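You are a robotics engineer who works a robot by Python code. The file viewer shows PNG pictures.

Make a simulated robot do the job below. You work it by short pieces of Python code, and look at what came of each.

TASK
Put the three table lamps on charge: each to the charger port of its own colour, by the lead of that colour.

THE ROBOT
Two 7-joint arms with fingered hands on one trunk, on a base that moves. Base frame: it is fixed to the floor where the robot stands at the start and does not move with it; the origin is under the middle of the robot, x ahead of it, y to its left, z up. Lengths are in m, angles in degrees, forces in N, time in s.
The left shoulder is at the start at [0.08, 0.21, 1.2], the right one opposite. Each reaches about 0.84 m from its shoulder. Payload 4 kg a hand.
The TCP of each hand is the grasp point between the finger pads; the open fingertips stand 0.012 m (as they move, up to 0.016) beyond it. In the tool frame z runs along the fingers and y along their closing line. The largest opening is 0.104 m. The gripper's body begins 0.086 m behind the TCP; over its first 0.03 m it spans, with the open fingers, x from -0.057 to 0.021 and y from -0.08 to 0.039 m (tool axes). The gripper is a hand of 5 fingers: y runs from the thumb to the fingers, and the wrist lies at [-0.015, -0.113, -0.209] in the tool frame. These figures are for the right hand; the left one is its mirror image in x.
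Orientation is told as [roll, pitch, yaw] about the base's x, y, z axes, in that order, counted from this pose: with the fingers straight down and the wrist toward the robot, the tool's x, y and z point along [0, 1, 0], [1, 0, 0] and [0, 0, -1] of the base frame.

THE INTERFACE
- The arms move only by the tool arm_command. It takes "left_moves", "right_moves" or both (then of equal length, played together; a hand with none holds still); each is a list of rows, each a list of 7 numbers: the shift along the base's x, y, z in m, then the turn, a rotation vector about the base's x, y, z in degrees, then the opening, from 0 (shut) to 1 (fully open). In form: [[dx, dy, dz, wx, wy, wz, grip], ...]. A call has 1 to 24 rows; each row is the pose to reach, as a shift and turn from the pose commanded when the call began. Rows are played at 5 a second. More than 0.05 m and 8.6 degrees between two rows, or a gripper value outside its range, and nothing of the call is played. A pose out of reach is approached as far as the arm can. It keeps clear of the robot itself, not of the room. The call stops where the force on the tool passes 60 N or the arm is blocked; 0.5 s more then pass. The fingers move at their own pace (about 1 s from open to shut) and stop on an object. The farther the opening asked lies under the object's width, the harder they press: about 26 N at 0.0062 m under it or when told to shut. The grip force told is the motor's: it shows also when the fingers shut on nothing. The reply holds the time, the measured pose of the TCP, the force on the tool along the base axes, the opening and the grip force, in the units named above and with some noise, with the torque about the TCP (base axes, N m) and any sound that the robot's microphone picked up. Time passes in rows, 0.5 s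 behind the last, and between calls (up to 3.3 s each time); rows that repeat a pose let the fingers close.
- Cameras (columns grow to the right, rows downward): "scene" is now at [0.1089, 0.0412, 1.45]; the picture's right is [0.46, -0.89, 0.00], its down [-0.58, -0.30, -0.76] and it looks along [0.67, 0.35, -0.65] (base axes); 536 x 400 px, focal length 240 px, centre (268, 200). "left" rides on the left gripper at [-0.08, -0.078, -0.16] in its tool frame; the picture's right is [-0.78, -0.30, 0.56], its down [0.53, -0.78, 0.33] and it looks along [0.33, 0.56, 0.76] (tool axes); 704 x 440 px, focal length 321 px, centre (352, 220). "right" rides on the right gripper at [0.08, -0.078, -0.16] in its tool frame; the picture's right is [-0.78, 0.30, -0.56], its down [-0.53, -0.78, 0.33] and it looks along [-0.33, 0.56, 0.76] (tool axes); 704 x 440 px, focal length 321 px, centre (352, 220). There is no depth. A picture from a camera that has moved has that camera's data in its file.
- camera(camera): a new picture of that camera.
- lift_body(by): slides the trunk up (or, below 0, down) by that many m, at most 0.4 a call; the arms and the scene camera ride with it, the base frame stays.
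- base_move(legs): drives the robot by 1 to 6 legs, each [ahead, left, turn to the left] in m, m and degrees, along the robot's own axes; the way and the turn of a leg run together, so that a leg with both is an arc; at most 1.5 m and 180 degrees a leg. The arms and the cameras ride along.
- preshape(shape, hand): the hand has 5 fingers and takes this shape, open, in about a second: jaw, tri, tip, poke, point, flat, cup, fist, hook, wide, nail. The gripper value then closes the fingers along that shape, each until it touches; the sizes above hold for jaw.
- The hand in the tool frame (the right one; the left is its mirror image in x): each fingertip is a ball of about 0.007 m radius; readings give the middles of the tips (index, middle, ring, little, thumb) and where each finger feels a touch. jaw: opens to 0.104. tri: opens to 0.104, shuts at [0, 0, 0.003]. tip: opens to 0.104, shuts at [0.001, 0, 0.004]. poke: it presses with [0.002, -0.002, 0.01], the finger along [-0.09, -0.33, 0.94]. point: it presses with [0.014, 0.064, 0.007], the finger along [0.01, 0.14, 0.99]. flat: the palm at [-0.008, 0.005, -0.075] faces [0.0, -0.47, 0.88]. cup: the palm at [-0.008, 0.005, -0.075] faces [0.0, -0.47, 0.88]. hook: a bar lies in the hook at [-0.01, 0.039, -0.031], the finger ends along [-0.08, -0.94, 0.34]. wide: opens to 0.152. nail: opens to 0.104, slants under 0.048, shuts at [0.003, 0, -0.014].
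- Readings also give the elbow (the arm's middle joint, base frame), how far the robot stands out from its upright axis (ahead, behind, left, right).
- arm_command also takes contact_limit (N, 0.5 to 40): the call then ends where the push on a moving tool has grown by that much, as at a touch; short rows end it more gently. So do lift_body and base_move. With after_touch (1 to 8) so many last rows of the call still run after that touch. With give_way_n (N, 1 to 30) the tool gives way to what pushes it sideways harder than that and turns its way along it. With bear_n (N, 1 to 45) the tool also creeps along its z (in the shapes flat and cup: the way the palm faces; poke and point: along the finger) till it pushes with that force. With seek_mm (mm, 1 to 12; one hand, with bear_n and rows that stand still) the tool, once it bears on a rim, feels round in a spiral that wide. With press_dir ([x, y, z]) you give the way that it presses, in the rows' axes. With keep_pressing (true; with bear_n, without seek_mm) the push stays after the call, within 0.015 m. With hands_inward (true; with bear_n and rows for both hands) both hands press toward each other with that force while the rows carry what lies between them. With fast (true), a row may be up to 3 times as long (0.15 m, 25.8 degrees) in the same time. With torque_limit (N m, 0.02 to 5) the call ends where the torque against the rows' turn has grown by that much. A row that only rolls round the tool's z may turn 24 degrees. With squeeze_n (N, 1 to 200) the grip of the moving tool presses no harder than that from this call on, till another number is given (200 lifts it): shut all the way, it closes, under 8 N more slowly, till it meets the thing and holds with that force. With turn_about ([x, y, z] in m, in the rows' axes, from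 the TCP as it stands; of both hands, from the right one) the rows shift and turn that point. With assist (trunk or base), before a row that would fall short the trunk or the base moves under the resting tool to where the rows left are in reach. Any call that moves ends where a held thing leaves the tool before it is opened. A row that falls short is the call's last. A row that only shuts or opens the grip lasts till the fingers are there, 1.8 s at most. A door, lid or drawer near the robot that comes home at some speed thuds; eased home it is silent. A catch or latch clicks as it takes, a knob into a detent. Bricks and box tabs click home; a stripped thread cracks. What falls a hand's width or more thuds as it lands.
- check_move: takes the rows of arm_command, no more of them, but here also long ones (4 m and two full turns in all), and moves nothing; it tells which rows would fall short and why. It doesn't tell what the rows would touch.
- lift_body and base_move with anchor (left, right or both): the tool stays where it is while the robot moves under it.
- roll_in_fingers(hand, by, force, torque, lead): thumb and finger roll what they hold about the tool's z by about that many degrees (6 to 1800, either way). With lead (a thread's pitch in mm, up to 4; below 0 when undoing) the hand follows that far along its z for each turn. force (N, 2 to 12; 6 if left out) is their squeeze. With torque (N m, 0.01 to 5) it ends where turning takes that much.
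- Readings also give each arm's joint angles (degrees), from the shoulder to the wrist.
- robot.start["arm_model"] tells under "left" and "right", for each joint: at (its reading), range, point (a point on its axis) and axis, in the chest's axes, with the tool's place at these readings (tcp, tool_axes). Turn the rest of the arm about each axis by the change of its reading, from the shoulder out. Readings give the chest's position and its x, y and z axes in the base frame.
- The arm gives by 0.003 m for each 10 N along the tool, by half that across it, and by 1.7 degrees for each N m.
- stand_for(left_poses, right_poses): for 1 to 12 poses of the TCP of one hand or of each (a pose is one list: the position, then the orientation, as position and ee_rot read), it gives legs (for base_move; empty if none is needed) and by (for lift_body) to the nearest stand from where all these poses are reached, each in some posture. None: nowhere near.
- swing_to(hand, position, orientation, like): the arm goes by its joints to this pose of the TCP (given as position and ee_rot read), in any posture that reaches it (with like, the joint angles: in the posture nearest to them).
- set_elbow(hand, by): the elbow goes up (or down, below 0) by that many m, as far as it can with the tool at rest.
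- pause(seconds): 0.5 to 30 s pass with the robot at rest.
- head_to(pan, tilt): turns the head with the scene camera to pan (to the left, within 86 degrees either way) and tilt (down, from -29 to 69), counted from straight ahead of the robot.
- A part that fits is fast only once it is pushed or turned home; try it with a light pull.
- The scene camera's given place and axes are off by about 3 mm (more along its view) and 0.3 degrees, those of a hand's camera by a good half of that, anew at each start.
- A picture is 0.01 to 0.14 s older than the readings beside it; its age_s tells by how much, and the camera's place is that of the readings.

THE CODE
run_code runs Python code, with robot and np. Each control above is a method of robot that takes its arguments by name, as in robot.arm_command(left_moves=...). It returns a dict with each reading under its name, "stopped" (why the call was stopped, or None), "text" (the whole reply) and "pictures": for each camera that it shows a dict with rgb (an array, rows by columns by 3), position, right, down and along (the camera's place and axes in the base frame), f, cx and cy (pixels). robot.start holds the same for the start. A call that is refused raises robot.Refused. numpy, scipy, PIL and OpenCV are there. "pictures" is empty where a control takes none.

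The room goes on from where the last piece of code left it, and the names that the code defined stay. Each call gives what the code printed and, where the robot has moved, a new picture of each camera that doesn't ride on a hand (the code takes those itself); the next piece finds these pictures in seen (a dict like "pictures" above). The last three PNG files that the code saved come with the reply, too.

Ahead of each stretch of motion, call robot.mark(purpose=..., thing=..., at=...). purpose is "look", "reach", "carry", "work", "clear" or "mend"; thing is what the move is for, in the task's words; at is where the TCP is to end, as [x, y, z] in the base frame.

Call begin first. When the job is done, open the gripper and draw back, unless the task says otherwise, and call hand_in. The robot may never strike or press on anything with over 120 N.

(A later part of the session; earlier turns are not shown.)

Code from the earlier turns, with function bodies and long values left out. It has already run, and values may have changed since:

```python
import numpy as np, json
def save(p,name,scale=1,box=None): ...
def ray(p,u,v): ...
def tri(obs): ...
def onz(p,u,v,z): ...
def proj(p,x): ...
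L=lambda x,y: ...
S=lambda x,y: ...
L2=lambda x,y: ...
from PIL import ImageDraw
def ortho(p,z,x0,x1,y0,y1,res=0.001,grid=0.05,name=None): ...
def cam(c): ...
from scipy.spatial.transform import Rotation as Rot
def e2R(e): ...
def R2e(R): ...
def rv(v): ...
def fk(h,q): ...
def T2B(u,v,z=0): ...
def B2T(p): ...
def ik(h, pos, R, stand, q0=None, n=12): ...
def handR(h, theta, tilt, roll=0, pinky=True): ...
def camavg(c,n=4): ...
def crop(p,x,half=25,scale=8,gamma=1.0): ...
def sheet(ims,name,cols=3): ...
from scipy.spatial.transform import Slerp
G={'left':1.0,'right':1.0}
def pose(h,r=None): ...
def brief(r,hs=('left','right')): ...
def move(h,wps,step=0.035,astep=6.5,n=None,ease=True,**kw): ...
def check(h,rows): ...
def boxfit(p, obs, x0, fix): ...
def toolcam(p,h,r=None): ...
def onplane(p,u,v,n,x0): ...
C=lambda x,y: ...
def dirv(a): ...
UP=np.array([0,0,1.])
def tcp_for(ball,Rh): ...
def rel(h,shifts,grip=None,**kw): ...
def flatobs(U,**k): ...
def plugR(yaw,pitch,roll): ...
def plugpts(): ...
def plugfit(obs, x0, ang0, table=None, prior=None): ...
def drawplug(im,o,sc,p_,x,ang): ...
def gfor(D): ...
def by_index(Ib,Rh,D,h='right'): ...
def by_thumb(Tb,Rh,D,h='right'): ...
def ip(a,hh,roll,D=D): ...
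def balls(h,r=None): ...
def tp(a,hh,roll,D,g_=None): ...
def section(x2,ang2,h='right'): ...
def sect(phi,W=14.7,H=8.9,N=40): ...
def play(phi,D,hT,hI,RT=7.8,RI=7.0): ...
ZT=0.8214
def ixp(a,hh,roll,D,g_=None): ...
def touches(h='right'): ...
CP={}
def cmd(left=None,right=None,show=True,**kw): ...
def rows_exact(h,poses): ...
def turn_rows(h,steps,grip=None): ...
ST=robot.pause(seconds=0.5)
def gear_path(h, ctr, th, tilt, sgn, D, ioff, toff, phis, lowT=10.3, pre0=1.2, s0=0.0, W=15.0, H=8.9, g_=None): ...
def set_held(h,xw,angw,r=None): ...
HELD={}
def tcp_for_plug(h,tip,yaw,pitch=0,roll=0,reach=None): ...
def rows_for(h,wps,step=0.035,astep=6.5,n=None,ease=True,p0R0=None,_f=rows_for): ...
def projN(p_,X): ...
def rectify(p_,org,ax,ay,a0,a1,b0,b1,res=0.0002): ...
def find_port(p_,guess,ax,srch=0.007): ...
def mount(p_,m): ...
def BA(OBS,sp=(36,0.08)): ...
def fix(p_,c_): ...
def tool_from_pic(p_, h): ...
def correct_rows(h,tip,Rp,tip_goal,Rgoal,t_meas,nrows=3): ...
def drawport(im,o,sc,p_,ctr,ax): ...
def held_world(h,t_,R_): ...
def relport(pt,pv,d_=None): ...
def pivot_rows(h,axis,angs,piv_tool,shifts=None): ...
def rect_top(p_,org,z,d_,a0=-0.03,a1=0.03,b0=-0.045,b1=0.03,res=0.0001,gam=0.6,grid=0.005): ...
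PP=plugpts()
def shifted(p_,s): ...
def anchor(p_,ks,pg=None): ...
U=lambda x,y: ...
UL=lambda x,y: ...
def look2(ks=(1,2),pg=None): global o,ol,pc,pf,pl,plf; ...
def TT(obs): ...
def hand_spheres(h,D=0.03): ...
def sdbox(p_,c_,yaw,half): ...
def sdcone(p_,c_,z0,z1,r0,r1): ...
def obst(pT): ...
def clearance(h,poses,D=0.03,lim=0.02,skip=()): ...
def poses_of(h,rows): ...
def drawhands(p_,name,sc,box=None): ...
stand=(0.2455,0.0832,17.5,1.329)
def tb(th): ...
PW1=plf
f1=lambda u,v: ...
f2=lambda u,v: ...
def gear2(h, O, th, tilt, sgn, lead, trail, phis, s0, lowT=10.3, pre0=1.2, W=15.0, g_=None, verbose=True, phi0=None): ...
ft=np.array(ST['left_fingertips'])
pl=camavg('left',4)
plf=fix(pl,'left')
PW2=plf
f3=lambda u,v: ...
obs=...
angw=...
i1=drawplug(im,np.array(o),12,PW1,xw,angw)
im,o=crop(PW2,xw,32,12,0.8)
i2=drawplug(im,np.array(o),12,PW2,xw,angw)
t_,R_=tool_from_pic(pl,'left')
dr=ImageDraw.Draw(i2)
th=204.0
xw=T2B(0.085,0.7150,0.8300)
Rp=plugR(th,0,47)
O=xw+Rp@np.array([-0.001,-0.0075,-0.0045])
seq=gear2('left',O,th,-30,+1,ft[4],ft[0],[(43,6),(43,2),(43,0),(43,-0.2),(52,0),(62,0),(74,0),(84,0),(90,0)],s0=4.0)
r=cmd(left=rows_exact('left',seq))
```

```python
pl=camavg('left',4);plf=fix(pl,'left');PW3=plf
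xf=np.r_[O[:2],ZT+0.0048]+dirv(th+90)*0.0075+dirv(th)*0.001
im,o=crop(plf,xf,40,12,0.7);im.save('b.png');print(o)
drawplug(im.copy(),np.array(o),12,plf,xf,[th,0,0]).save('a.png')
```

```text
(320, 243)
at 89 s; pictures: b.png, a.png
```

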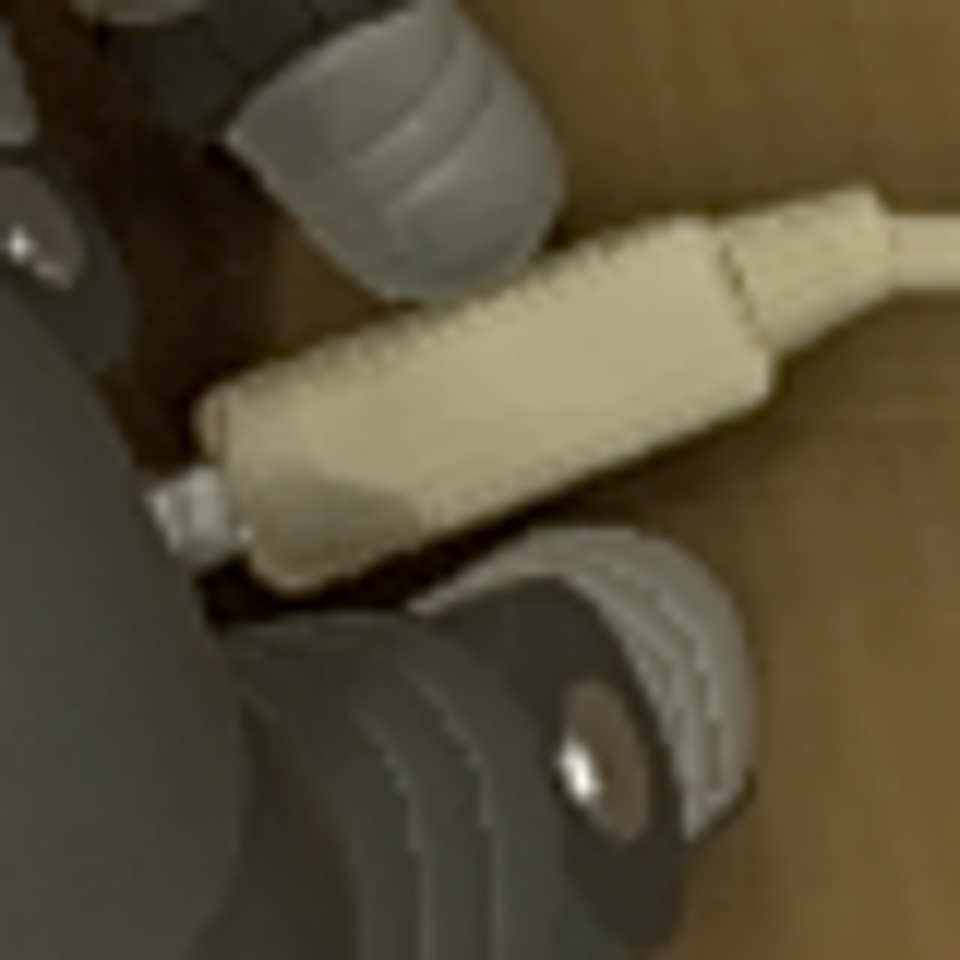

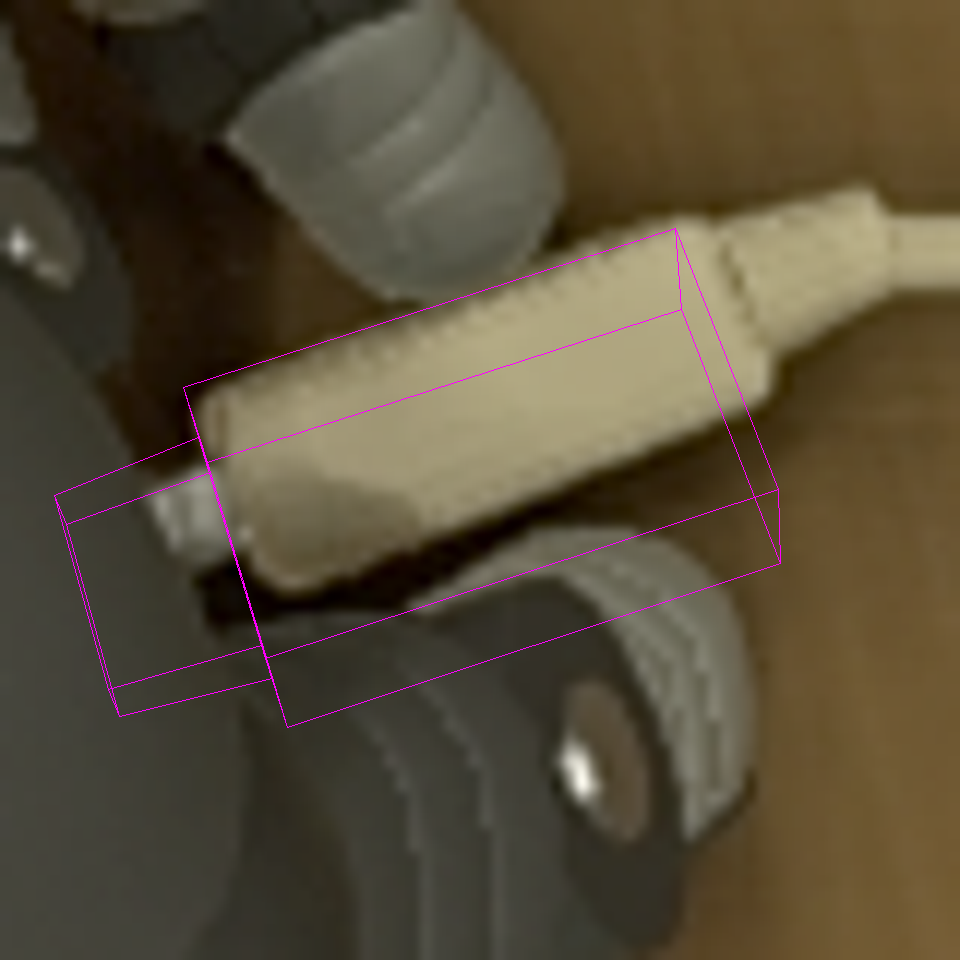

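```python
f4=lambda u,v:(320+u/12,243+v/12)
obs=[(PW3,'rbl',f4(778,395)),(PW3,'rtl',f4(712,225)),(PW3,'fbl',f4(280,600)),(PW3,'ftl',f4(222,425)),(PW3,'ftr',f4(188,408)),(PW3,'boot',f4(888,240))]
for tab in (None,ZT):
    xw3,angw3,res=plugfit(obs,xw,[th,0,55],table=tab);print(B2T(xw3),angw3.round(1),res)
print('cam',B2T(PW3['position']))
t_,R_=tool_from_pic(pl,'left');print('actual-cmd',(t_-CP['left'][0])*1e3)
ft=np.array(ST['left_fingertips']);n_=dirv(th+90)
for k in (0,4):
    X=t_+R_@ft[k];print(k,((X-O)@n_*1e3).round(1),((X[2]-ZT)*1e3).round(1),((X-O)@dirv(th)*1e3).round(1))
Rp3=plugR(*angw3)
for k in('br','tr','tl','bl'):
    X=xw3+Rp3@(PP['r'+k]+PP['f'+k])/2;print(k,((X-O)@n_*1e3).round(1),((X[2]-ZT)*1e3).round(1))
im,o=crop(PW3,xf,40,12,0.7);i2=drawplug(im,np.array(o),12,PW3,xw3,angw3);dr=ImageDraw.Draw(i2)
for k in (0,4):
    X=t_+R_@ft[k];u=(proj(PW3,X)-o)*12;rr_=0.007/((X-PW3['position'])@PW3['along'])*321*12;dr.ellipse([u[0]-rr_,u[1]-rr_,u[0]+rr_,u[1]+rr_],outline=(0,255,255))
i2.save('a.png')
print(r['text'])
```

```text
[0.0863 0.7117 0.8299] [208.6   0.5  60.4] [ 0.6  0.4  0.2 -0.5  0.3  0.4 -0.7 -0.4  0.6 -0.2 -0.9  0.2]
[0.0863 0.7114 0.8306] [208.5   0.2  60.4] [ 0.7  0.4  0.2 -0.5  0.2  0.5 -0.9 -0.3  0.6 -0.2 -0.8  0.1 -0.   0.1]
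cam [0.0832 0.6267 1.0131]
actual-cmd [-1.33849455 -0.58907684  1.61011391]
0 -8.5 9.6 -0.3
4 22.0 9.5 1.4
br 5.9 0.1
tr -2.4 4.8
tl 5.2 18.3
bl 13.5 13.5
clock: 88.9
left_position: [0.5496, 0.6391, 0.834]
left_ee_rot: [-29.9, -0.7, 114.3]
left_force: [0.2, -1.0, -0.3]
left_torque: [0.02, 0.02, -0.02]
left_width: 0.0163
left_grip_force: 0.0
left_shape: tip
left_fingertips: [[-0.0007, 0.0155, 0.0039], [0.0088, -0.0044, -0.047], [0.0245, -0.0062, -0.056], [0.0364, -0.0081, -0.0613], [0.0008, -0.015, 0.0027]]
left_joint angles: [82.3, 39.6, -111.1, 79.6, -10.8, -69.1, 143.6]
left_elbow: [0.2026, 0.4983, 1.1011]
right_position: [0.7928, 0.218, 1.0209]
right_ee_rot: [-0.4, -0.1, 17.5]
right_force: [0.5, 0.2, -0.4]
right_torque: [-0.01, -0.02, 0.0]
right_width: 0.0277
right_grip_force: 0.1
right_shape: tip
right_fingertips: [[-0.0004, 0.0224, 0.0043], [-0.0088, -0.004, -0.0472], [-0.0245, -0.0067, -0.0546], [-0.036, -0.0082, -0.0616], [0.0, -0.0224, 0.003]]
right_joint angles: [-33.7, 34.4, 14.7, 85.3, -19.8, -82.6, 15.0]
right_elbow: [0.4741, 0.0288, 1.068]
left joints allow a turn about the tool's z of: [110.0, -190.0]
trunk travel left (down, up): [-0.704, 0.136]
robot x, y, heading: [0.241, 0.0815, 17.5]
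stands out: [0.612, 0.27, 0.482, 0.298]
chest position: [0.2437, 0.0837, 1.3274]
chest axes: [[0.9533, 0.302, -0.0021], [-0.302, 0.9533, -0.0013], [0.0016, 0.0019, 1.0]]
head pan, tilt: [27.6, 40.6]
at 89 s; pictures: a.png
```

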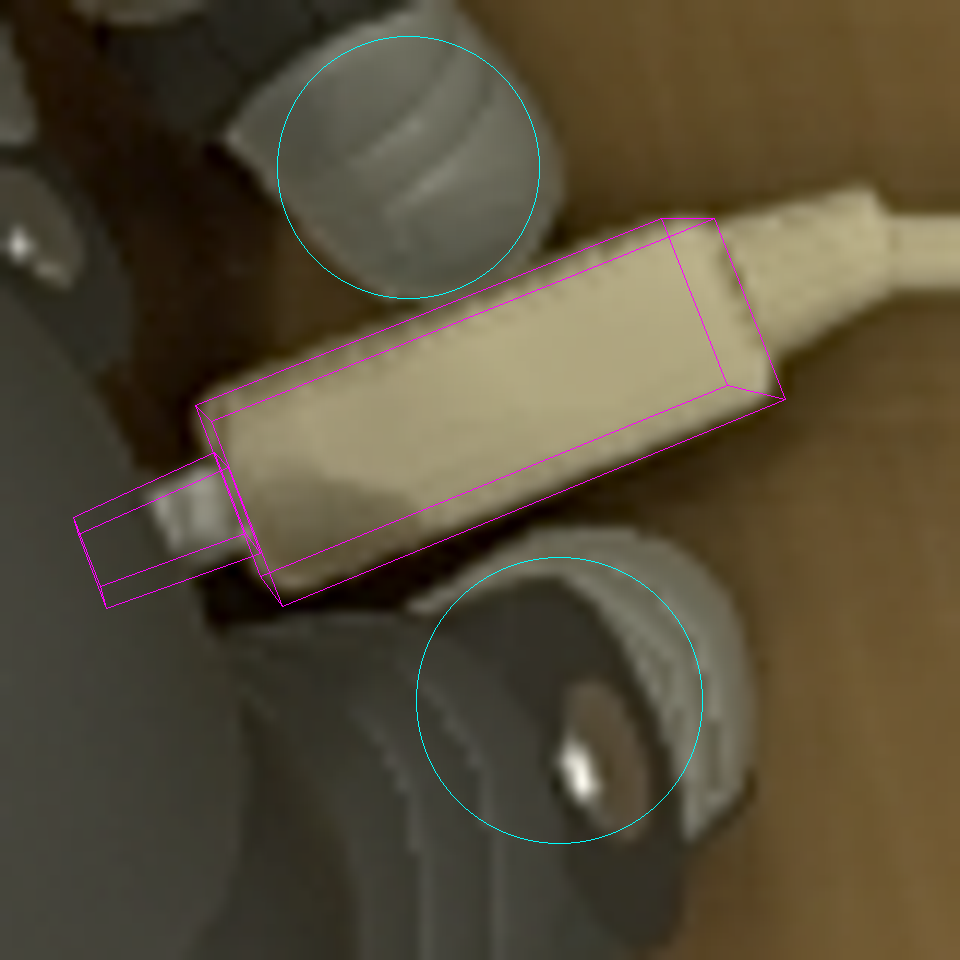

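```python
th=207.5;xw=T2B(0.0863,0.7118,0.8300);Rp=plugR(th,0,58)
O=xw+Rp@np.array([-0.001,-0.0075,-0.0045])
ftl=np.array([[-0.0006,0.0136,0.004],[0.0008,-0.015,0.0027]])
seq=gear2('left',O,th,-30,+1,ftl[1],ftl[0],[(32,6),(32,0)],s0=3.0)
robot.mark(purpose='mend',thing="white lead's flat plug (thumb back onto its raised edge)",at=[float(x) for x in seq[0][0]])
t0,R0_=CP['left']
Rm=Slerp([0,1],Rot.from_matrix([R0_,seq[0][1]]))
mid=[(t0+UP*0.005+dirv(th-90)*0.001,Rm(0.15).as_matrix(),G['left']),(t0+UP*0.011+dirv(th-90)*0.003,Rm(0.45).as_matrix(),G['left']),((t0+seq[0][0])/2+UP*0.008+dirv(th-90)*0.003,Rm(0.8).as_matrix(),G['left']),seq[0]]
for p_,R_,_ in mid: print([(((p_+R_@f_-O)@dirv(th+90)*1e3).round(1),((p_+R_@f_)[2]-ZT).round(4)*1e3) for f_ in ftl])
r=cmd(left=rows_exact('left',mid))
```

```text
phi 32 s 3.0 lam 17.3 lead (8.5,25.2) trail (-18.7,16.3) axial -1.9
phi 32 s 3.0 lam 17.3 lead (8.5,19.2) trail (-18.7,10.3) axial -1.9
[(np.float64(-12.3), np.float64(12.200000000000001)), (np.float64(16.1), np.float64(13.6))]
[(np.float64(-14.0), np.float64(16.9)), (np.float64(14.3), np.float64(21.0))]
[(np.float64(-17.8), np.float64(18.8)), (np.float64(9.9), np.float64(26.0))]
[(np.float64(-18.7), np.float64(16.299999999999997)), (np.float64(8.5), np.float64(25.2))]
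t 90.3 stopped: None {}
  left [0.547, 0.6464, 0.8464] [-30.2, 17.6, 117.6] F [-0.3, -0.4, -0.2] T [-0.02, 0.02, -0.02] w 0.0163 gf 0.0
     q [89.3, 43.1, -105.1, 82.7, 10.8, -60.3, 134.1] elbowT [-0.313  0.687  1.115] tips [-0.0007, 0.0155, 0.0039] [0.0008, -0.015, 0.0027]
   >> left joints allow a turn about the tool's z of: [60.0, -110.0]
at 90 s; pictures: scene
```

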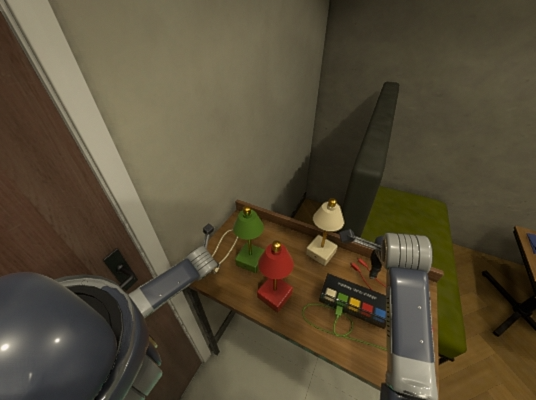

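```python
pl=camavg('left',6);plf=fix(pl,'left');PW4=plf
im,o=crop(plf,xw,40,12,0.7);im.save('b.png');print(o)
drawplug(im.copy(),np.array(o),12,plf,xw,[th,0,58]).save('a.png')
t_,R_=tool_from_pic(pl,'left');print('actual-cmd',(t_-CP['left'][0])*1e3)
```

```text
(322, 249)
actual-cmd [-1.08355514 -1.21118159  0.9599186 ]
at 90 s; pictures: b.png, a.png
```

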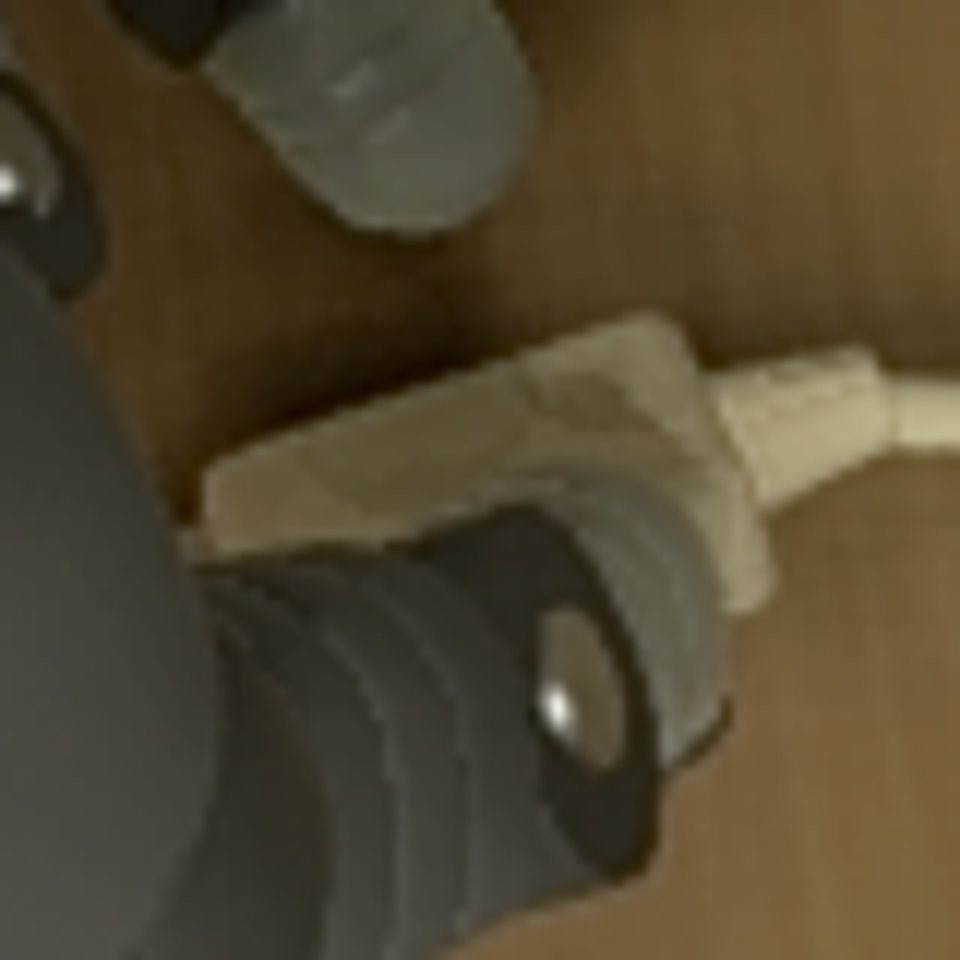

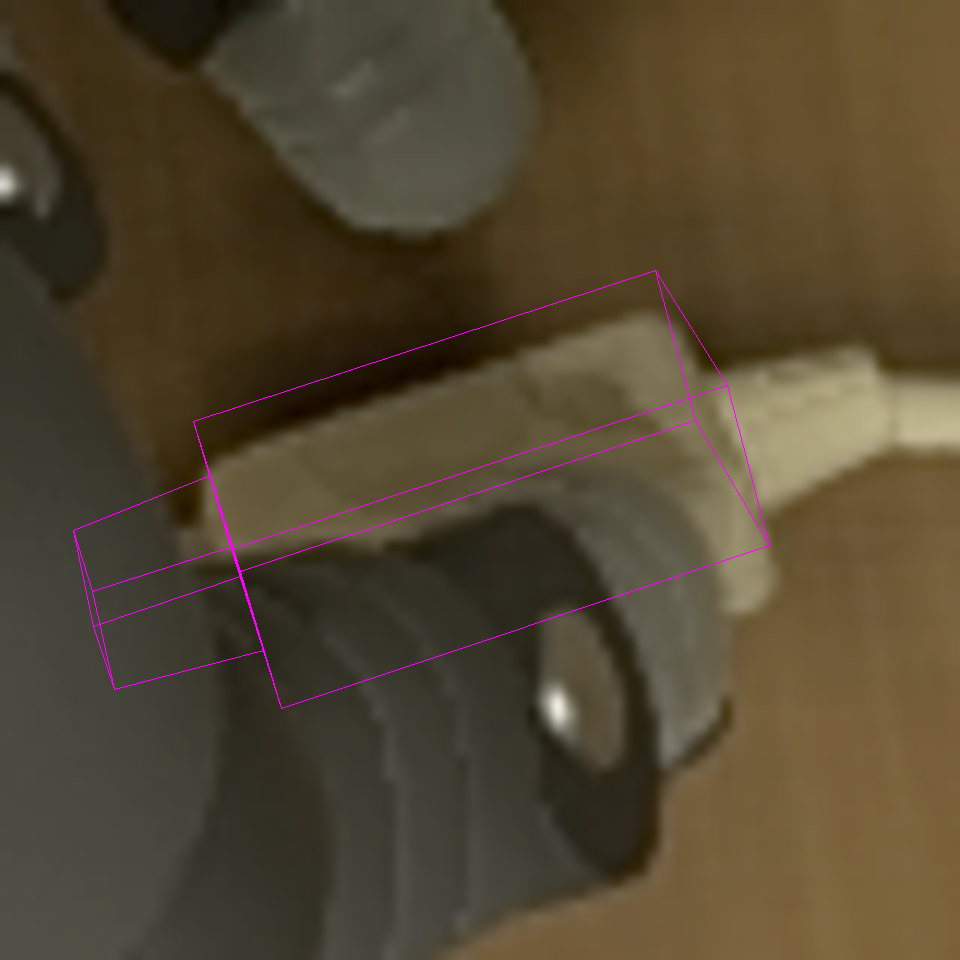

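```python
f5=lambda u,v:(322+u/12,249+v/12)
obs=[(PW4,'rtr',f5(672,303)),(PW4,'ftr',f5(195,470)),(PW4,'rbl',f5(785,600)),(PW4,'boot',f5(888,405))]
for ro in (45,50,55):
    xw4,angw4,res=plugfit(obs,xw,[th,0,50],table=ZT-0.001,prior=lambda x,Rp:[(x[5]-ro)*0.5]);print(B2T(xw4),angw4.round(1),res)
# rear-face width in both top views, as a check on the lean
print(np.hypot(750-650,490-215)/np.linalg.norm(PW2['position']-xw)**-1,np.hypot(785-672,600-303)*np.linalg.norm(PW4['position']-xw))
```

```text
[0.0868 0.7089 0.8293] [208.6   0.   45.3] [-0.5  0.1  0.7 -0.4  0.3  0.8 -0.6 -0.5  0.   0.   0.1]
[0.0868 0.709  0.8294] [208.1   0.   50.1] [-0.4  0.4  0.8 -0.4  0.2  0.5 -0.6 -0.5  0.   0.   0. ]
[0.0867 0.7091 0.8295] [207.6   0.1  54.7] [-0.3  0.8  0.9 -0.4  0.  -0.  -0.6 -0.4  0.   0.  -0.2]
63.52941162250627 67.60471136614437
at 90 s; pictures: none, as the robot has not moved
```

```python
th=208.0;xw=T2B(0.0868,0.7088,0.8298);Rp=plugR(th,0,50)
O=xw+Rp@np.array([-0.0015,-0.0075,-0.0045])
ftl=np.array([[-0.0006,0.0140,0.004],[0.0008,-0.0145,0.0027]])
seq=gear2('left',O,th,-30,+1,ftl[1],ftl[0],[(40,5),(40,0)],s0=3.3,g_=gfor(0.0290))
off=np.array([-0.0012,-0.0010,0.0010]);print('offset in n,z',off@dirv(th+90)*1e3)
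p_=(seq[0][0]-off,seq[0][1],seq[0][2])
r=cmd(left=rows_exact('left',[p_]*3))
```

```text
phi 40 s 3.3 lam 14.9 lead (10.8,23.1) trail (-16.6,15.3) axial -1.9
phi 40 s 3.3 lam 14.9 lead (10.8,18.1) trail (-16.6,10.3) axial -1.9
offset in n,z 0.3195817175158587
t 91.1 stopped: None {}
  left [0.5504, 0.6442, 0.8422] [-30.0, 15.1, 118.0] F [0.4, 0.2, -0.8] T [0.01, -0.02, 0.01] w 0.0114 gf 0.1
     q [87.4, 42.0, -105.2, 82.2, 7.0, -62.3, 136.3] elbowT [-0.307  0.684  1.112] tips [-0.0013, 0.014, 0.0035] [-0.0001, -0.0141, 0.0024]
   >> left_mean force: [0.35, -0.37, -0.14]
   >> right_mean force: [-0.03, -0.15, 0.19]
   >> left joints allow a turn about the tool's z of: [70.0, -100.0]
at 91 s; pictures: scene
```

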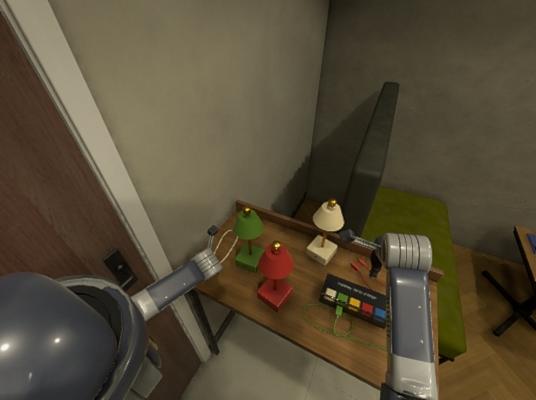

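```python
r=rel('left',[-UP*z for z in (0.002,0.004,0.005,0.006,0.007,0.008)],contact_limit=1.8)
def cs(h='left',sg=1):
    p_=camavg(h,5);t_,R_=tool_from_pic(p_,h);ft=np.array(ST[h+'_fingertips']);n_=dirv(th+90)*sg
    for k in (0,4):
        X=t_+R_@ft[k];print('index' if k==0 else 'thumb',((X-O)@n_*1e3).round(1),((X[2]-ZT)*1e3).round(1),((X-O)@dirv(th)*1e3).round(1))
    for k,tc in enumerate(ST.get(h+'_touch') or []):
        if tc is not None and tc!='-':
            X=t_+R_@np.array(tc);print(' touch',k,((X-O)@n_*1e3).round(1),((X[2]-ZT)*1e3).round(1),((X-O)@dirv(th)*1e3).round(1))
    return fix(p_,h)
PW5=cs()
im,o=crop(PW5,xw,40,12,0.7);drawplug(im.copy(),np.array(o),12,PW5,xw,[th,0,50]).save('a.png')
```

```text
t 93.2 stopped: stopped in row 6 (left hand): the force on the tool changed by as much as was asked; the commanded pose now lies on the row's line, as far along as the tool got {}
  left [0.5494, 0.644, 0.8361] [-30.0, 15.1, 118.0] F [0.5, -0.1, -0.5] T [0.01, -0.02, 0.01] w 0.0138 gf 0.0
     q [86.8, 42.0, -105.7, 80.7, 6.9, -61.2, 137.2] elbowT [-0.304  0.686  1.11 ] tips [-0.0013, 0.014, 0.0035] [-0.0005, -0.0146, 0.0031]
   >> left_touch: [[0.0008, 0.0072, 0.0068], -, -, -, [0.0008, -0.0086, 0.0039]]
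   >> left joints allow a turn about the tool's z of: [60.0, -110.0]
   >> stopped in row 6 (left hand): the force on the tool changed by as much as was asked; the commanded pose now lies on the row's line, as far along as the tool got
index -16.5 8.4 -3.3
thumb 11.1 15.8 -2.5
 touch 0 -8.9 6.4 -3.2
 touch 4 5.7 13.0 -1.7
at 93 s; pictures: scene, a.png
```

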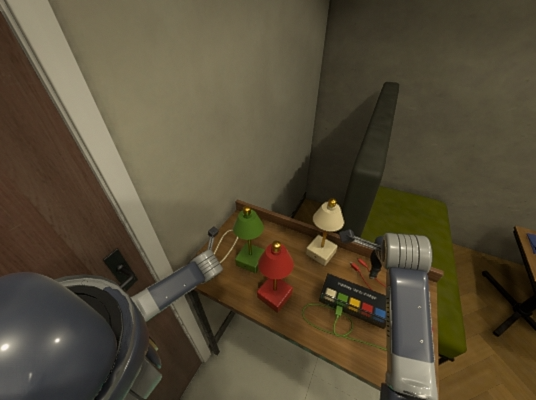

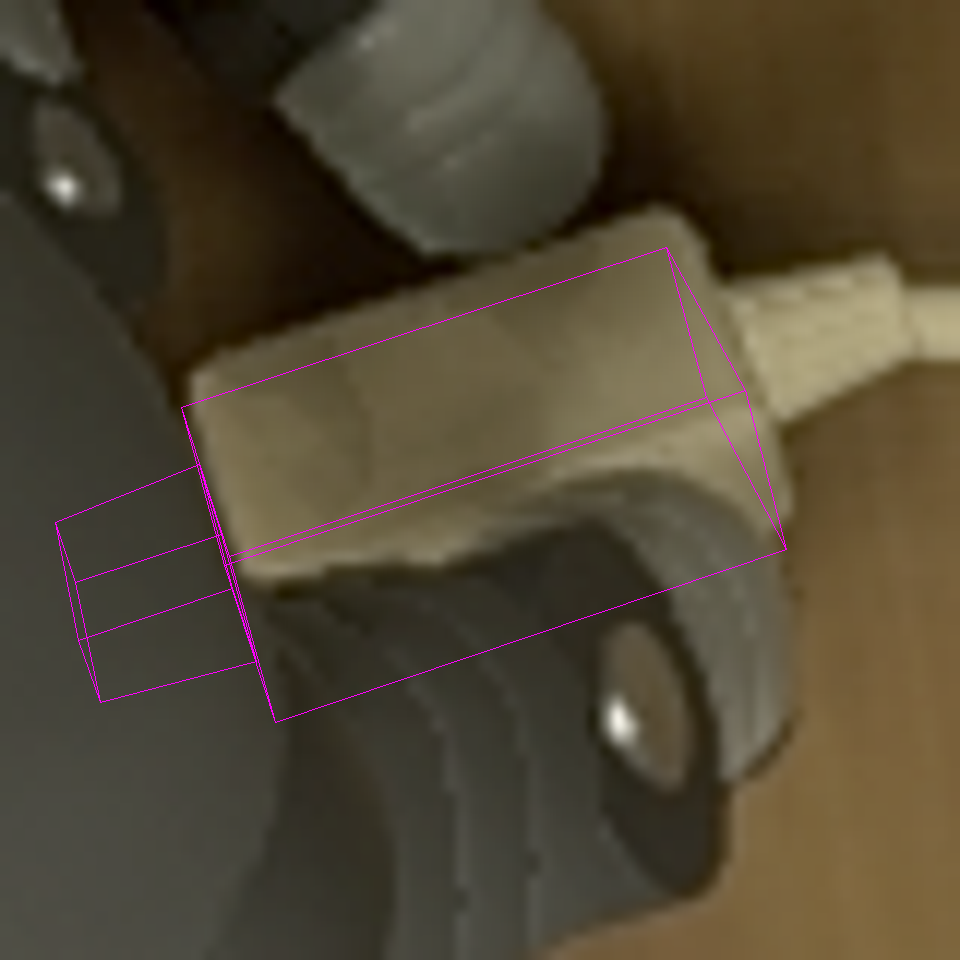

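```python
print(o)
f6=lambda u,v:(o[0]+u/12,o[1]+v/12)
obs=[(PW5,'rtr',f6(688,192)),(PW5,'ftr',f6(183,378)),(PW5,'ftl',f6(250,595)),(PW5,'rbl',f6(798,510)),(PW5,'rtl',f6(757,420)),(PW5,'boot',f6(903,300))]
xw5,angw5,res=plugfit(obs,xw,[th,0,40],table=ZT-0.0007);print(B2T(xw5),angw5.round(1),res)
Rp3=plugR(*angw5)
for k in('br','tr','tl','bl'):
    X=xw5+Rp3@(PP['r'+k]+PP['f'+k])/2;print(k,((X-O)@dirv(th+90)*1e3).round(1),((X[2]-ZT)*1e3).round(1))
im,o=crop(PW5,xw,40,12,0.7);sheet([im.copy(),drawplug(im.copy(),np.array(o),12,PW5,xw5,angw5)],'a.png')
```

```text
(317, 248)
[0.0876 0.7103 0.8293] [209.2  -1.8  31.8] [-1.3  0.2  0.4 -0.8  0.4  0.1 -0.   1.4  1.  -0.8 -0.6 -0.   0.  -0.9]
br -4.0 -0.3
tr -9.1 7.9
tl 4.1 16.1
bl 9.1 7.9
at 93 s; pictures: a.png
```

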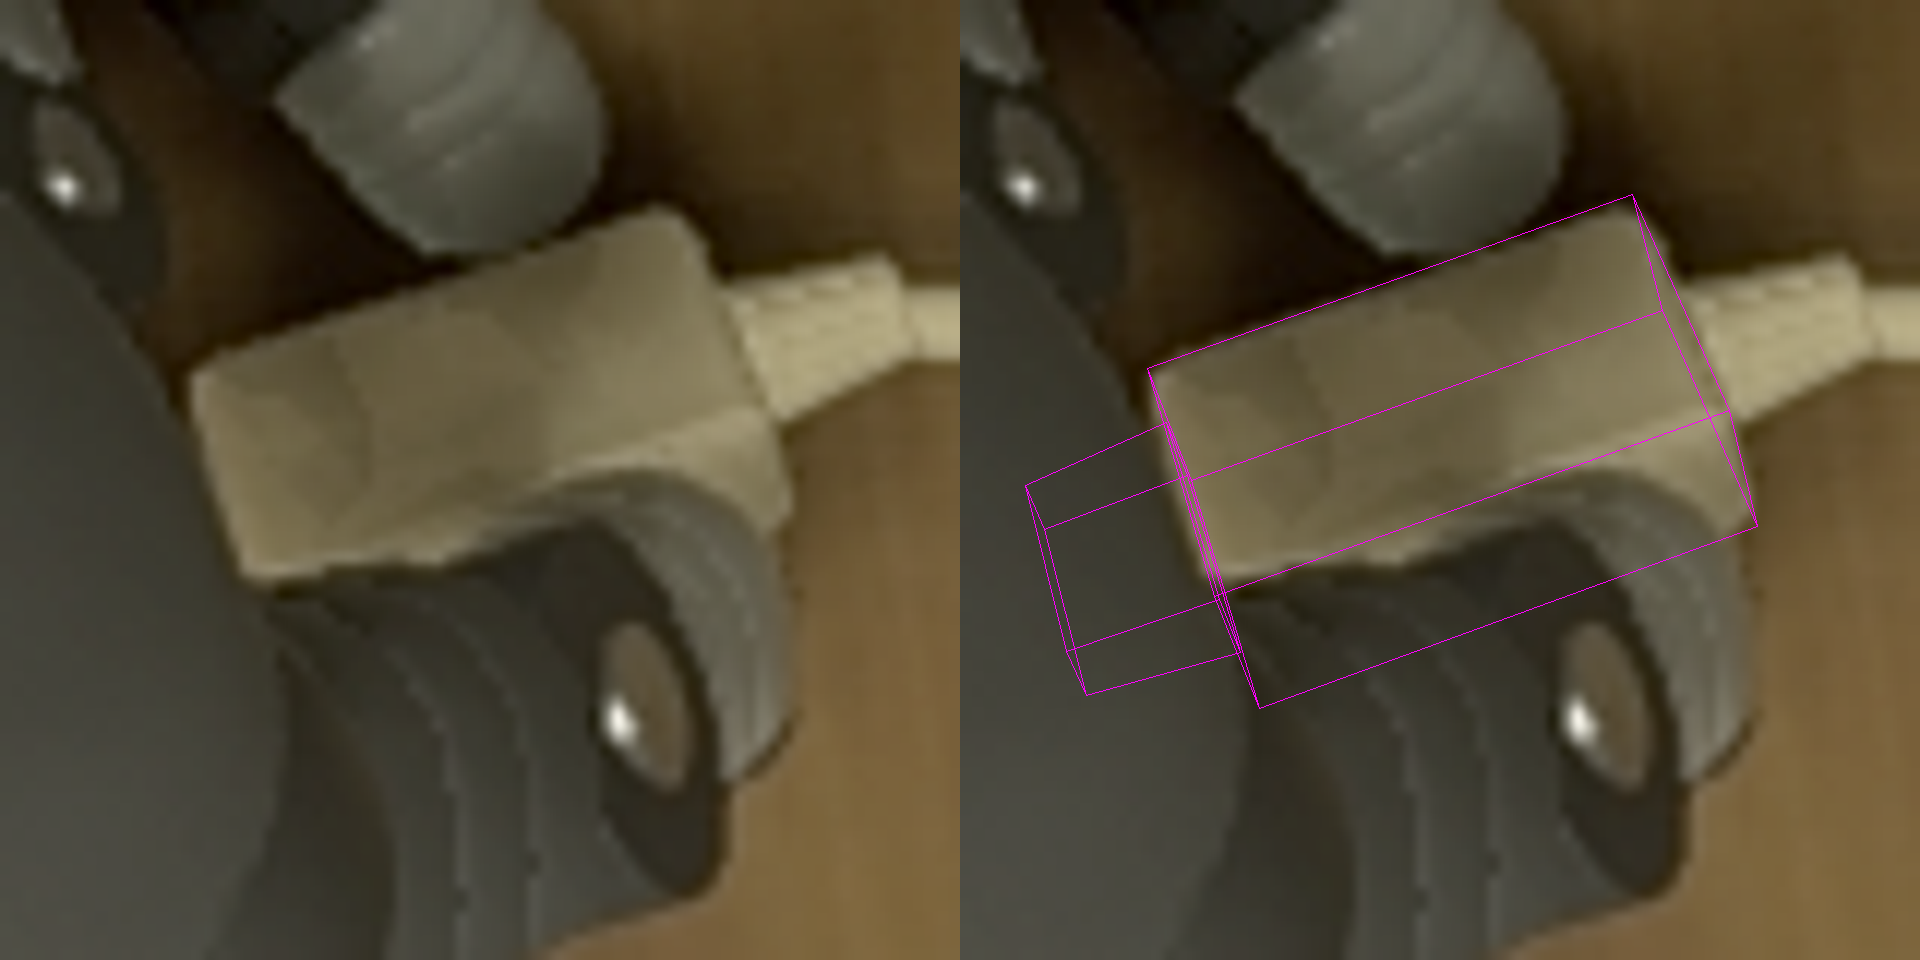

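```python
robot.mark(purpose='work',thing="white lead's flat plug (roll it flat and pinch it)",at=[float(x) for x in CP['left'][0]-UP*0.004])
t0,R0_=CP['left'];ft=np.array(ST['left_fingertips']);d_=dirv(th);n_=dirv(th+90)
pi0=t0+R0_@ft[0]
sq=[]
for a,dx,dz,g_ in [(4,1.3,0,G['left']),(8,2.6,0,G['left']),(12,3.8,0,G['left']),(16,4.8,0,G['left']),(17,5.2,-0.3,0),(17,5.2,-0.6,0),(16,5.2,-0.8,0)]:
    Rk=rv(-d_*a)@R0_;sq.append((pi0+n_*dx/1e3+UP*dz/1e3-Rk@ft[0],Rk,g_))
r=cmd(left=rows_exact('left',sq),squeeze_n=5)
```

```text
t 95.0 stopped: None {}
  left [0.5532, 0.6377, 0.832] [-29.9, -1.1, 117.9] F [0.2, 0.6, 1.4] T [0.01, -0.01, 0.0] w 0.0136 gf 4.7
     q [78.3, 38.6, -108.3, 77.7, -10.7, -72.7, 146.1] elbowT [-0.277  0.669  1.1  ] tips [-0.0013, 0.014, 0.0035] [-0.0003, -0.0127, 0.0032]
   >> left_touch: [[-0.0006, 0.0091, 0.004], -, -, -, [0.001, -0.0092, 0.0055]]
   >> left joints allow a turn about the tool's z of: [120.0, -190.0]
at 95 s; pictures: scene
```

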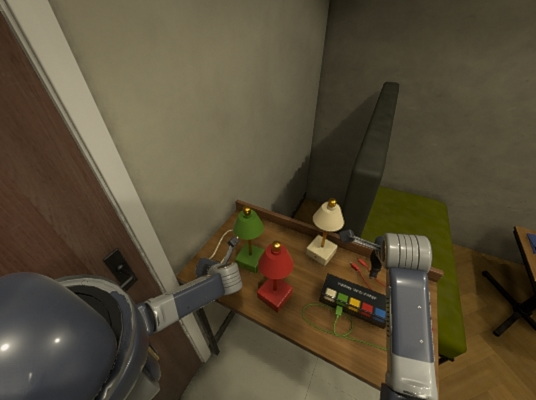

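```python
PW6=cs()
xf=np.r_[O[:2],ZT+0.0048]+dirv(th+90)*0.0045+dirv(th)*0.001
im,o=crop(PW6,xf,40,12,0.7);print(o);sheet([im.copy(),drawplug(im.copy(),np.array(o),12,PW6,xf,[th,0,0])],'a.png')
```

```text
index -13.3 8.6 -2.0
thumb 13.4 7.8 -1.0
 touch 0 -8.4 7.7 -1.6
 touch 4 9.9 5.2 -1.0
(320, 247)
at 95 s; pictures: a.png
```

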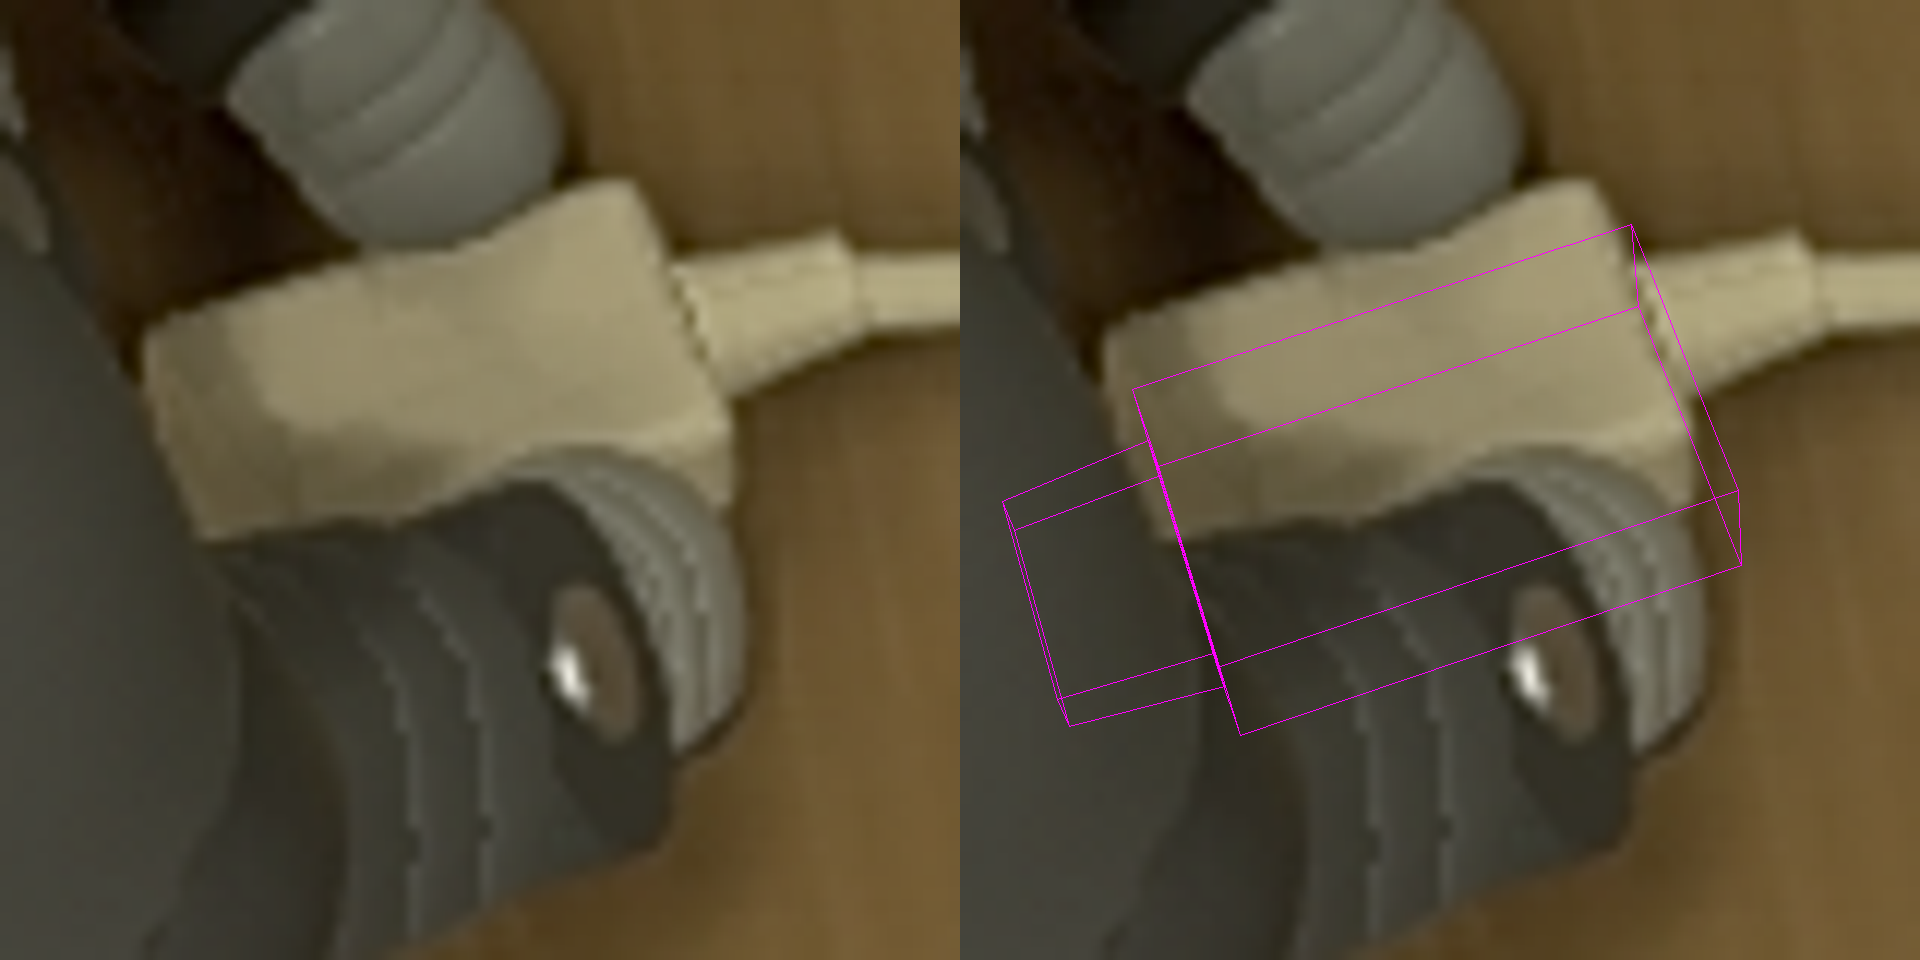

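```python
f6=lambda u,v:(320+u/12,247+v/12)
obs=[(PW6,'rtr',f6(632,168)),(PW6,'ftr',f6(133,335)),(PW6,'rtl',f6(733,418)),(PW6,'rbl',f6(738,510)),(PW6,'boot',f6(858,280))]
xw6,angw6,res=plugfit(obs,xf,[th,0,5],table=ZT-0.0003);print(B2T(xw6),angw6.round(1),res)
t_,R_=tool_from_pic(camavg('left',5),'left')
HELD['left']=(R_.T@(xw6-t_),R_.T@plugR(*angw6));print(HELD['left'][0]*1e3,(t_-CP['left'][0])*1e3)
# swivel path: tilt -30 -> 60 while the plug turns from table yaw 190 to 85
piv=np.array([0.0,0.0,0.0034])
P0=B2T(CP['left'][0]+CP['left'][1]@piv);print(P0)
def swv(P1,th1,N=16,t1=60,dz=-0.002,te=1.0):
    out=[]
    for k in range(1,N+1):
        f=k/N;f=f*f*(3-2*f)*0.4+f*0.6
        tl=-30+(t1+30)*f;thT=190.5+(th1-190.5)*min(1,f*te)
        Rk=handR('left',tb(thT),tl,-1*(1-f));pp=T2B(P0[0]+(P1[0]-P0[0])*f,P0[1]+(P1[1]-P0[1])*f,P0[2]+dz*min(1,2*f))
        out.append((pp-Rk@piv,Rk,0))
    return out
for P1_,th1,te in [((0.05,0.68),85,1),((0.05,0.68),70,1),((0.04,0.68),70,1.1),((0.04,0.67),60,1.0),((0.06,0.69),60,1.0),((0.06,0.69),50,1.0)]:
    s_=swv(P1_,th1,te=te);print(P1_,th1,clearance('left',[(a,b) for a,b,_ in s_],lim=0.03))
```

```text
[0.0864 0.7091 0.8266] [207.9  -0.4   4.7] [-0.1  0.1  0.3 -0.2 -0.   0.   0.5 -0.1 -0.7  0.3  0.  -0.2]
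[ 3.57875734 -0.34270913  4.22647929] [-0.48769123  1.49698565  0.55119287]
[0.089  0.7083 0.8286]
(0.05, 0.68) 85 {'green shade': (-0.001, 'camera', 4), 'green base': (0.023, 'i', 10), 'red shade': (0.001, 'camera', 7), 'red stem': (0.017, 'camera', 9), 'red base': (0.027, 'camera', 11), 'table': (0.002, 'iDIP', 15)}
(0.05, 0.68) 70 {'green shade': (0.006, 'camera', 4), 'green base': (0.027, 'iPIP', 10), 'red shade': (-0.001, 'camera', 7), 'table': (0.002, 'iDIP', 15)}
(0.04, 0.68) 70 {'green shade': (0.014, 'camera', 3), 'red shade': (0.004, 'camera', 7), 'table': (0.002, 'iDIP', 15)}
(0.04, 0.67) 60 {'green shade': (0.013, 'camera', 3), 'red shade': (-0.001, 'camera', 7), 'table': (0.002, 'iDIP', 15)}
(0.06, 0.69) 60 {'green shade': (0.008, 'camera', 4), 'green base': (0.023, 'iPIP', 10), 'red shade': (0.004, 'camera', 7), 'table': (0.002, 'iDIP', 15)}
(0.06, 0.69) 50 {'green shade': (0.012, 'camera', 3), 'green base': (0.024, 'iPIP', 10), 'red shade': (0.008, 'camera', 7), 'table': (0.002, 'iDIP', 15)}
at 95 s; pictures: none, as the robot has not moved
```

```python
def hand_spheres(h,D=0.03):
    s=[(0,D/2,0.004,7),(0.002,D/2+0.008,-0.012,9),(0.004,D/2+0.022,-0.038,10),(0.006,D/4+0.026,-0.062,11),(0.008,0.028,-0.085,13),
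       (0,-D/2,0.003,8),(0,-D/2-0.011,-0.017,11),(0,-D/2-0.02,-0.04,14),(0,-0.045,-0.065,23),(-0.005,-0.05,-0.1,27),
       (-0.01,0,-0.045,9),(-0.01,0.032,-0.045,10),(-0.027,0.03,-0.052,10),(-0.045,0.022,-0.058,10),(-0.037,-0.008,-0.06,8),(-0.01,0.028,-0.088,13),(-0.03,0.025,-0.088,13),(-0.046,0.015,-0.088,12),
       (-0.035,-0.01,-0.105,22),(0,-0.01,-0.105,22),(-0.035,-0.04,-0.115,22),(-0.015,-0.062,-0.14,34),(-0.015,-0.085,-0.17,40),(-0.015,-0.113,-0.209,54),(0.089,-0.084,-0.168,23),(0.05,-0.085,-0.17,11)]
    a=np.array(s,float);a[:,3]/=1000
    if h=='left': a[:,0]*=-1
    return a
from scipy.interpolate import PchipInterpolator as PCH
def swv(keys,N=21):
    K=np.array(keys,float)  # u,v,dz,yawT,tilt
    Rs=[handR('left',tb(k[3]),k[4],0) for k in K]
    c=np.r_[0,np.cumsum([Rot.from_matrix(Rs[i+1]@Rs[i].T).magnitude() for i in range(len(K)-1)])];c/=c[-1]
    tt=np.linspace(0,1,400);vel=np.minimum(1,np.minimum(tt,1-tt)/(1.5/N)+0.2);s=np.cumsum(vel);s=(s-s[0])/(s[-1]-s[0])
    out=[]
    for f in np.interp(np.arange(1,N+1)/N,tt,s):
        k=PCH(c,K)(f);Rk=handR('left',tb(k[3]),k[4],-1*(1-f));out.append((T2B(k[0],k[1],P0[2]+k[2])-Rk@piv,Rk,0))
    return out
keys=[(P0[0],P0[1],0,190.5,-30),(0.075,0.70,-0.0005,162,-25),(0.06,0.69,-0.001,128,-14),(0.052,0.68,-0.0015,100,0),(0.048,0.67,-0.002,80,18),(0.045,0.66,-0.002,68,38),(0.045,0.65,-0.002,60,58)]
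s_=swv(keys,24);print(clearance('left',[(a,b) for a,b,_ in s_],lim=0.04))
rows=rows_exact('left',s_)
print(max(np.degrees(Rot.from_matrix(s_[i+1][1]@s_[i][1].T).magnitude()) for i in range(len(s_)-1)))
check('left',rows)
q=ST['left_joint angles']
for i in range(0,24,3):
    so=ik('left',s_[i][0],s_[i][1],stand,q,1)
    if so: q=so[0][0];print(i,so[0],'wrist',B2T(s_[i][0]+s_[i][1]@[0.015,-0.113,-0.209]).round(2))
    else: print(i,'none')
```

```text
{'green shade': (0.024, 'camera', 0), 'table': (0.003, 'iDIP', 23)}
7.405068624115774
every row is in reach
left fingertips at the last pose, as now bent (base frame): [[0.544, 0.567, 0.826], [0.518, 0.529, 0.864], [0.514, 0.532, 0.882], [0.513, 0.533, 0.895], [0.517, 0.573, 0.827]]
0 (array([  81.,   40., -111.,   78.,  -10.,  -69.,  144.]), array([-0.28,  0.68,  1.1 ])) wrist [-0.02  0.58  1.  ]
3 (array([  91.,   47., -121.,   83.,   -7.,  -52.,  129.]), array([-0.32,  0.7 ,  1.13])) wrist [-0.06  0.62  1.01]
6 (array([  90.,   58., -127.,   84.,    1.,  -37.,  116.]), array([-0.31,  0.74,  1.18])) wrist [-0.07  0.65  1.02]
9 (array([  84.,   67., -134.,   83.,    7.,  -26.,  105.]), array([-0.28,  0.76,  1.23])) wrist [-0.07  0.67  1.03]
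12 (array([  77.,   74., -140.,   83.,    4.,  -20.,   98.]), array([-0.24,  0.77,  1.26])) wrist [-0.06  0.68  1.04]
15 (array([  73.,   76., -143.,   86.,   -5.,  -24.,   90.]), array([-0.22,  0.76,  1.27])) wrist [-0.07  0.66  1.04]
18 (array([  73.,   71., -145.,   90.,  -18.,  -38.,   79.]), array([-0.22,  0.76,  1.25])) wrist [-0.09  0.61  1.02]
21 (array([  80.,   59., -147.,   89.,  -38.,  -51.,   65.]), array([-0.26,  0.74,  1.19])) wrist [-0.12  0.57  0.98]
at 95 s; pictures: scene
```

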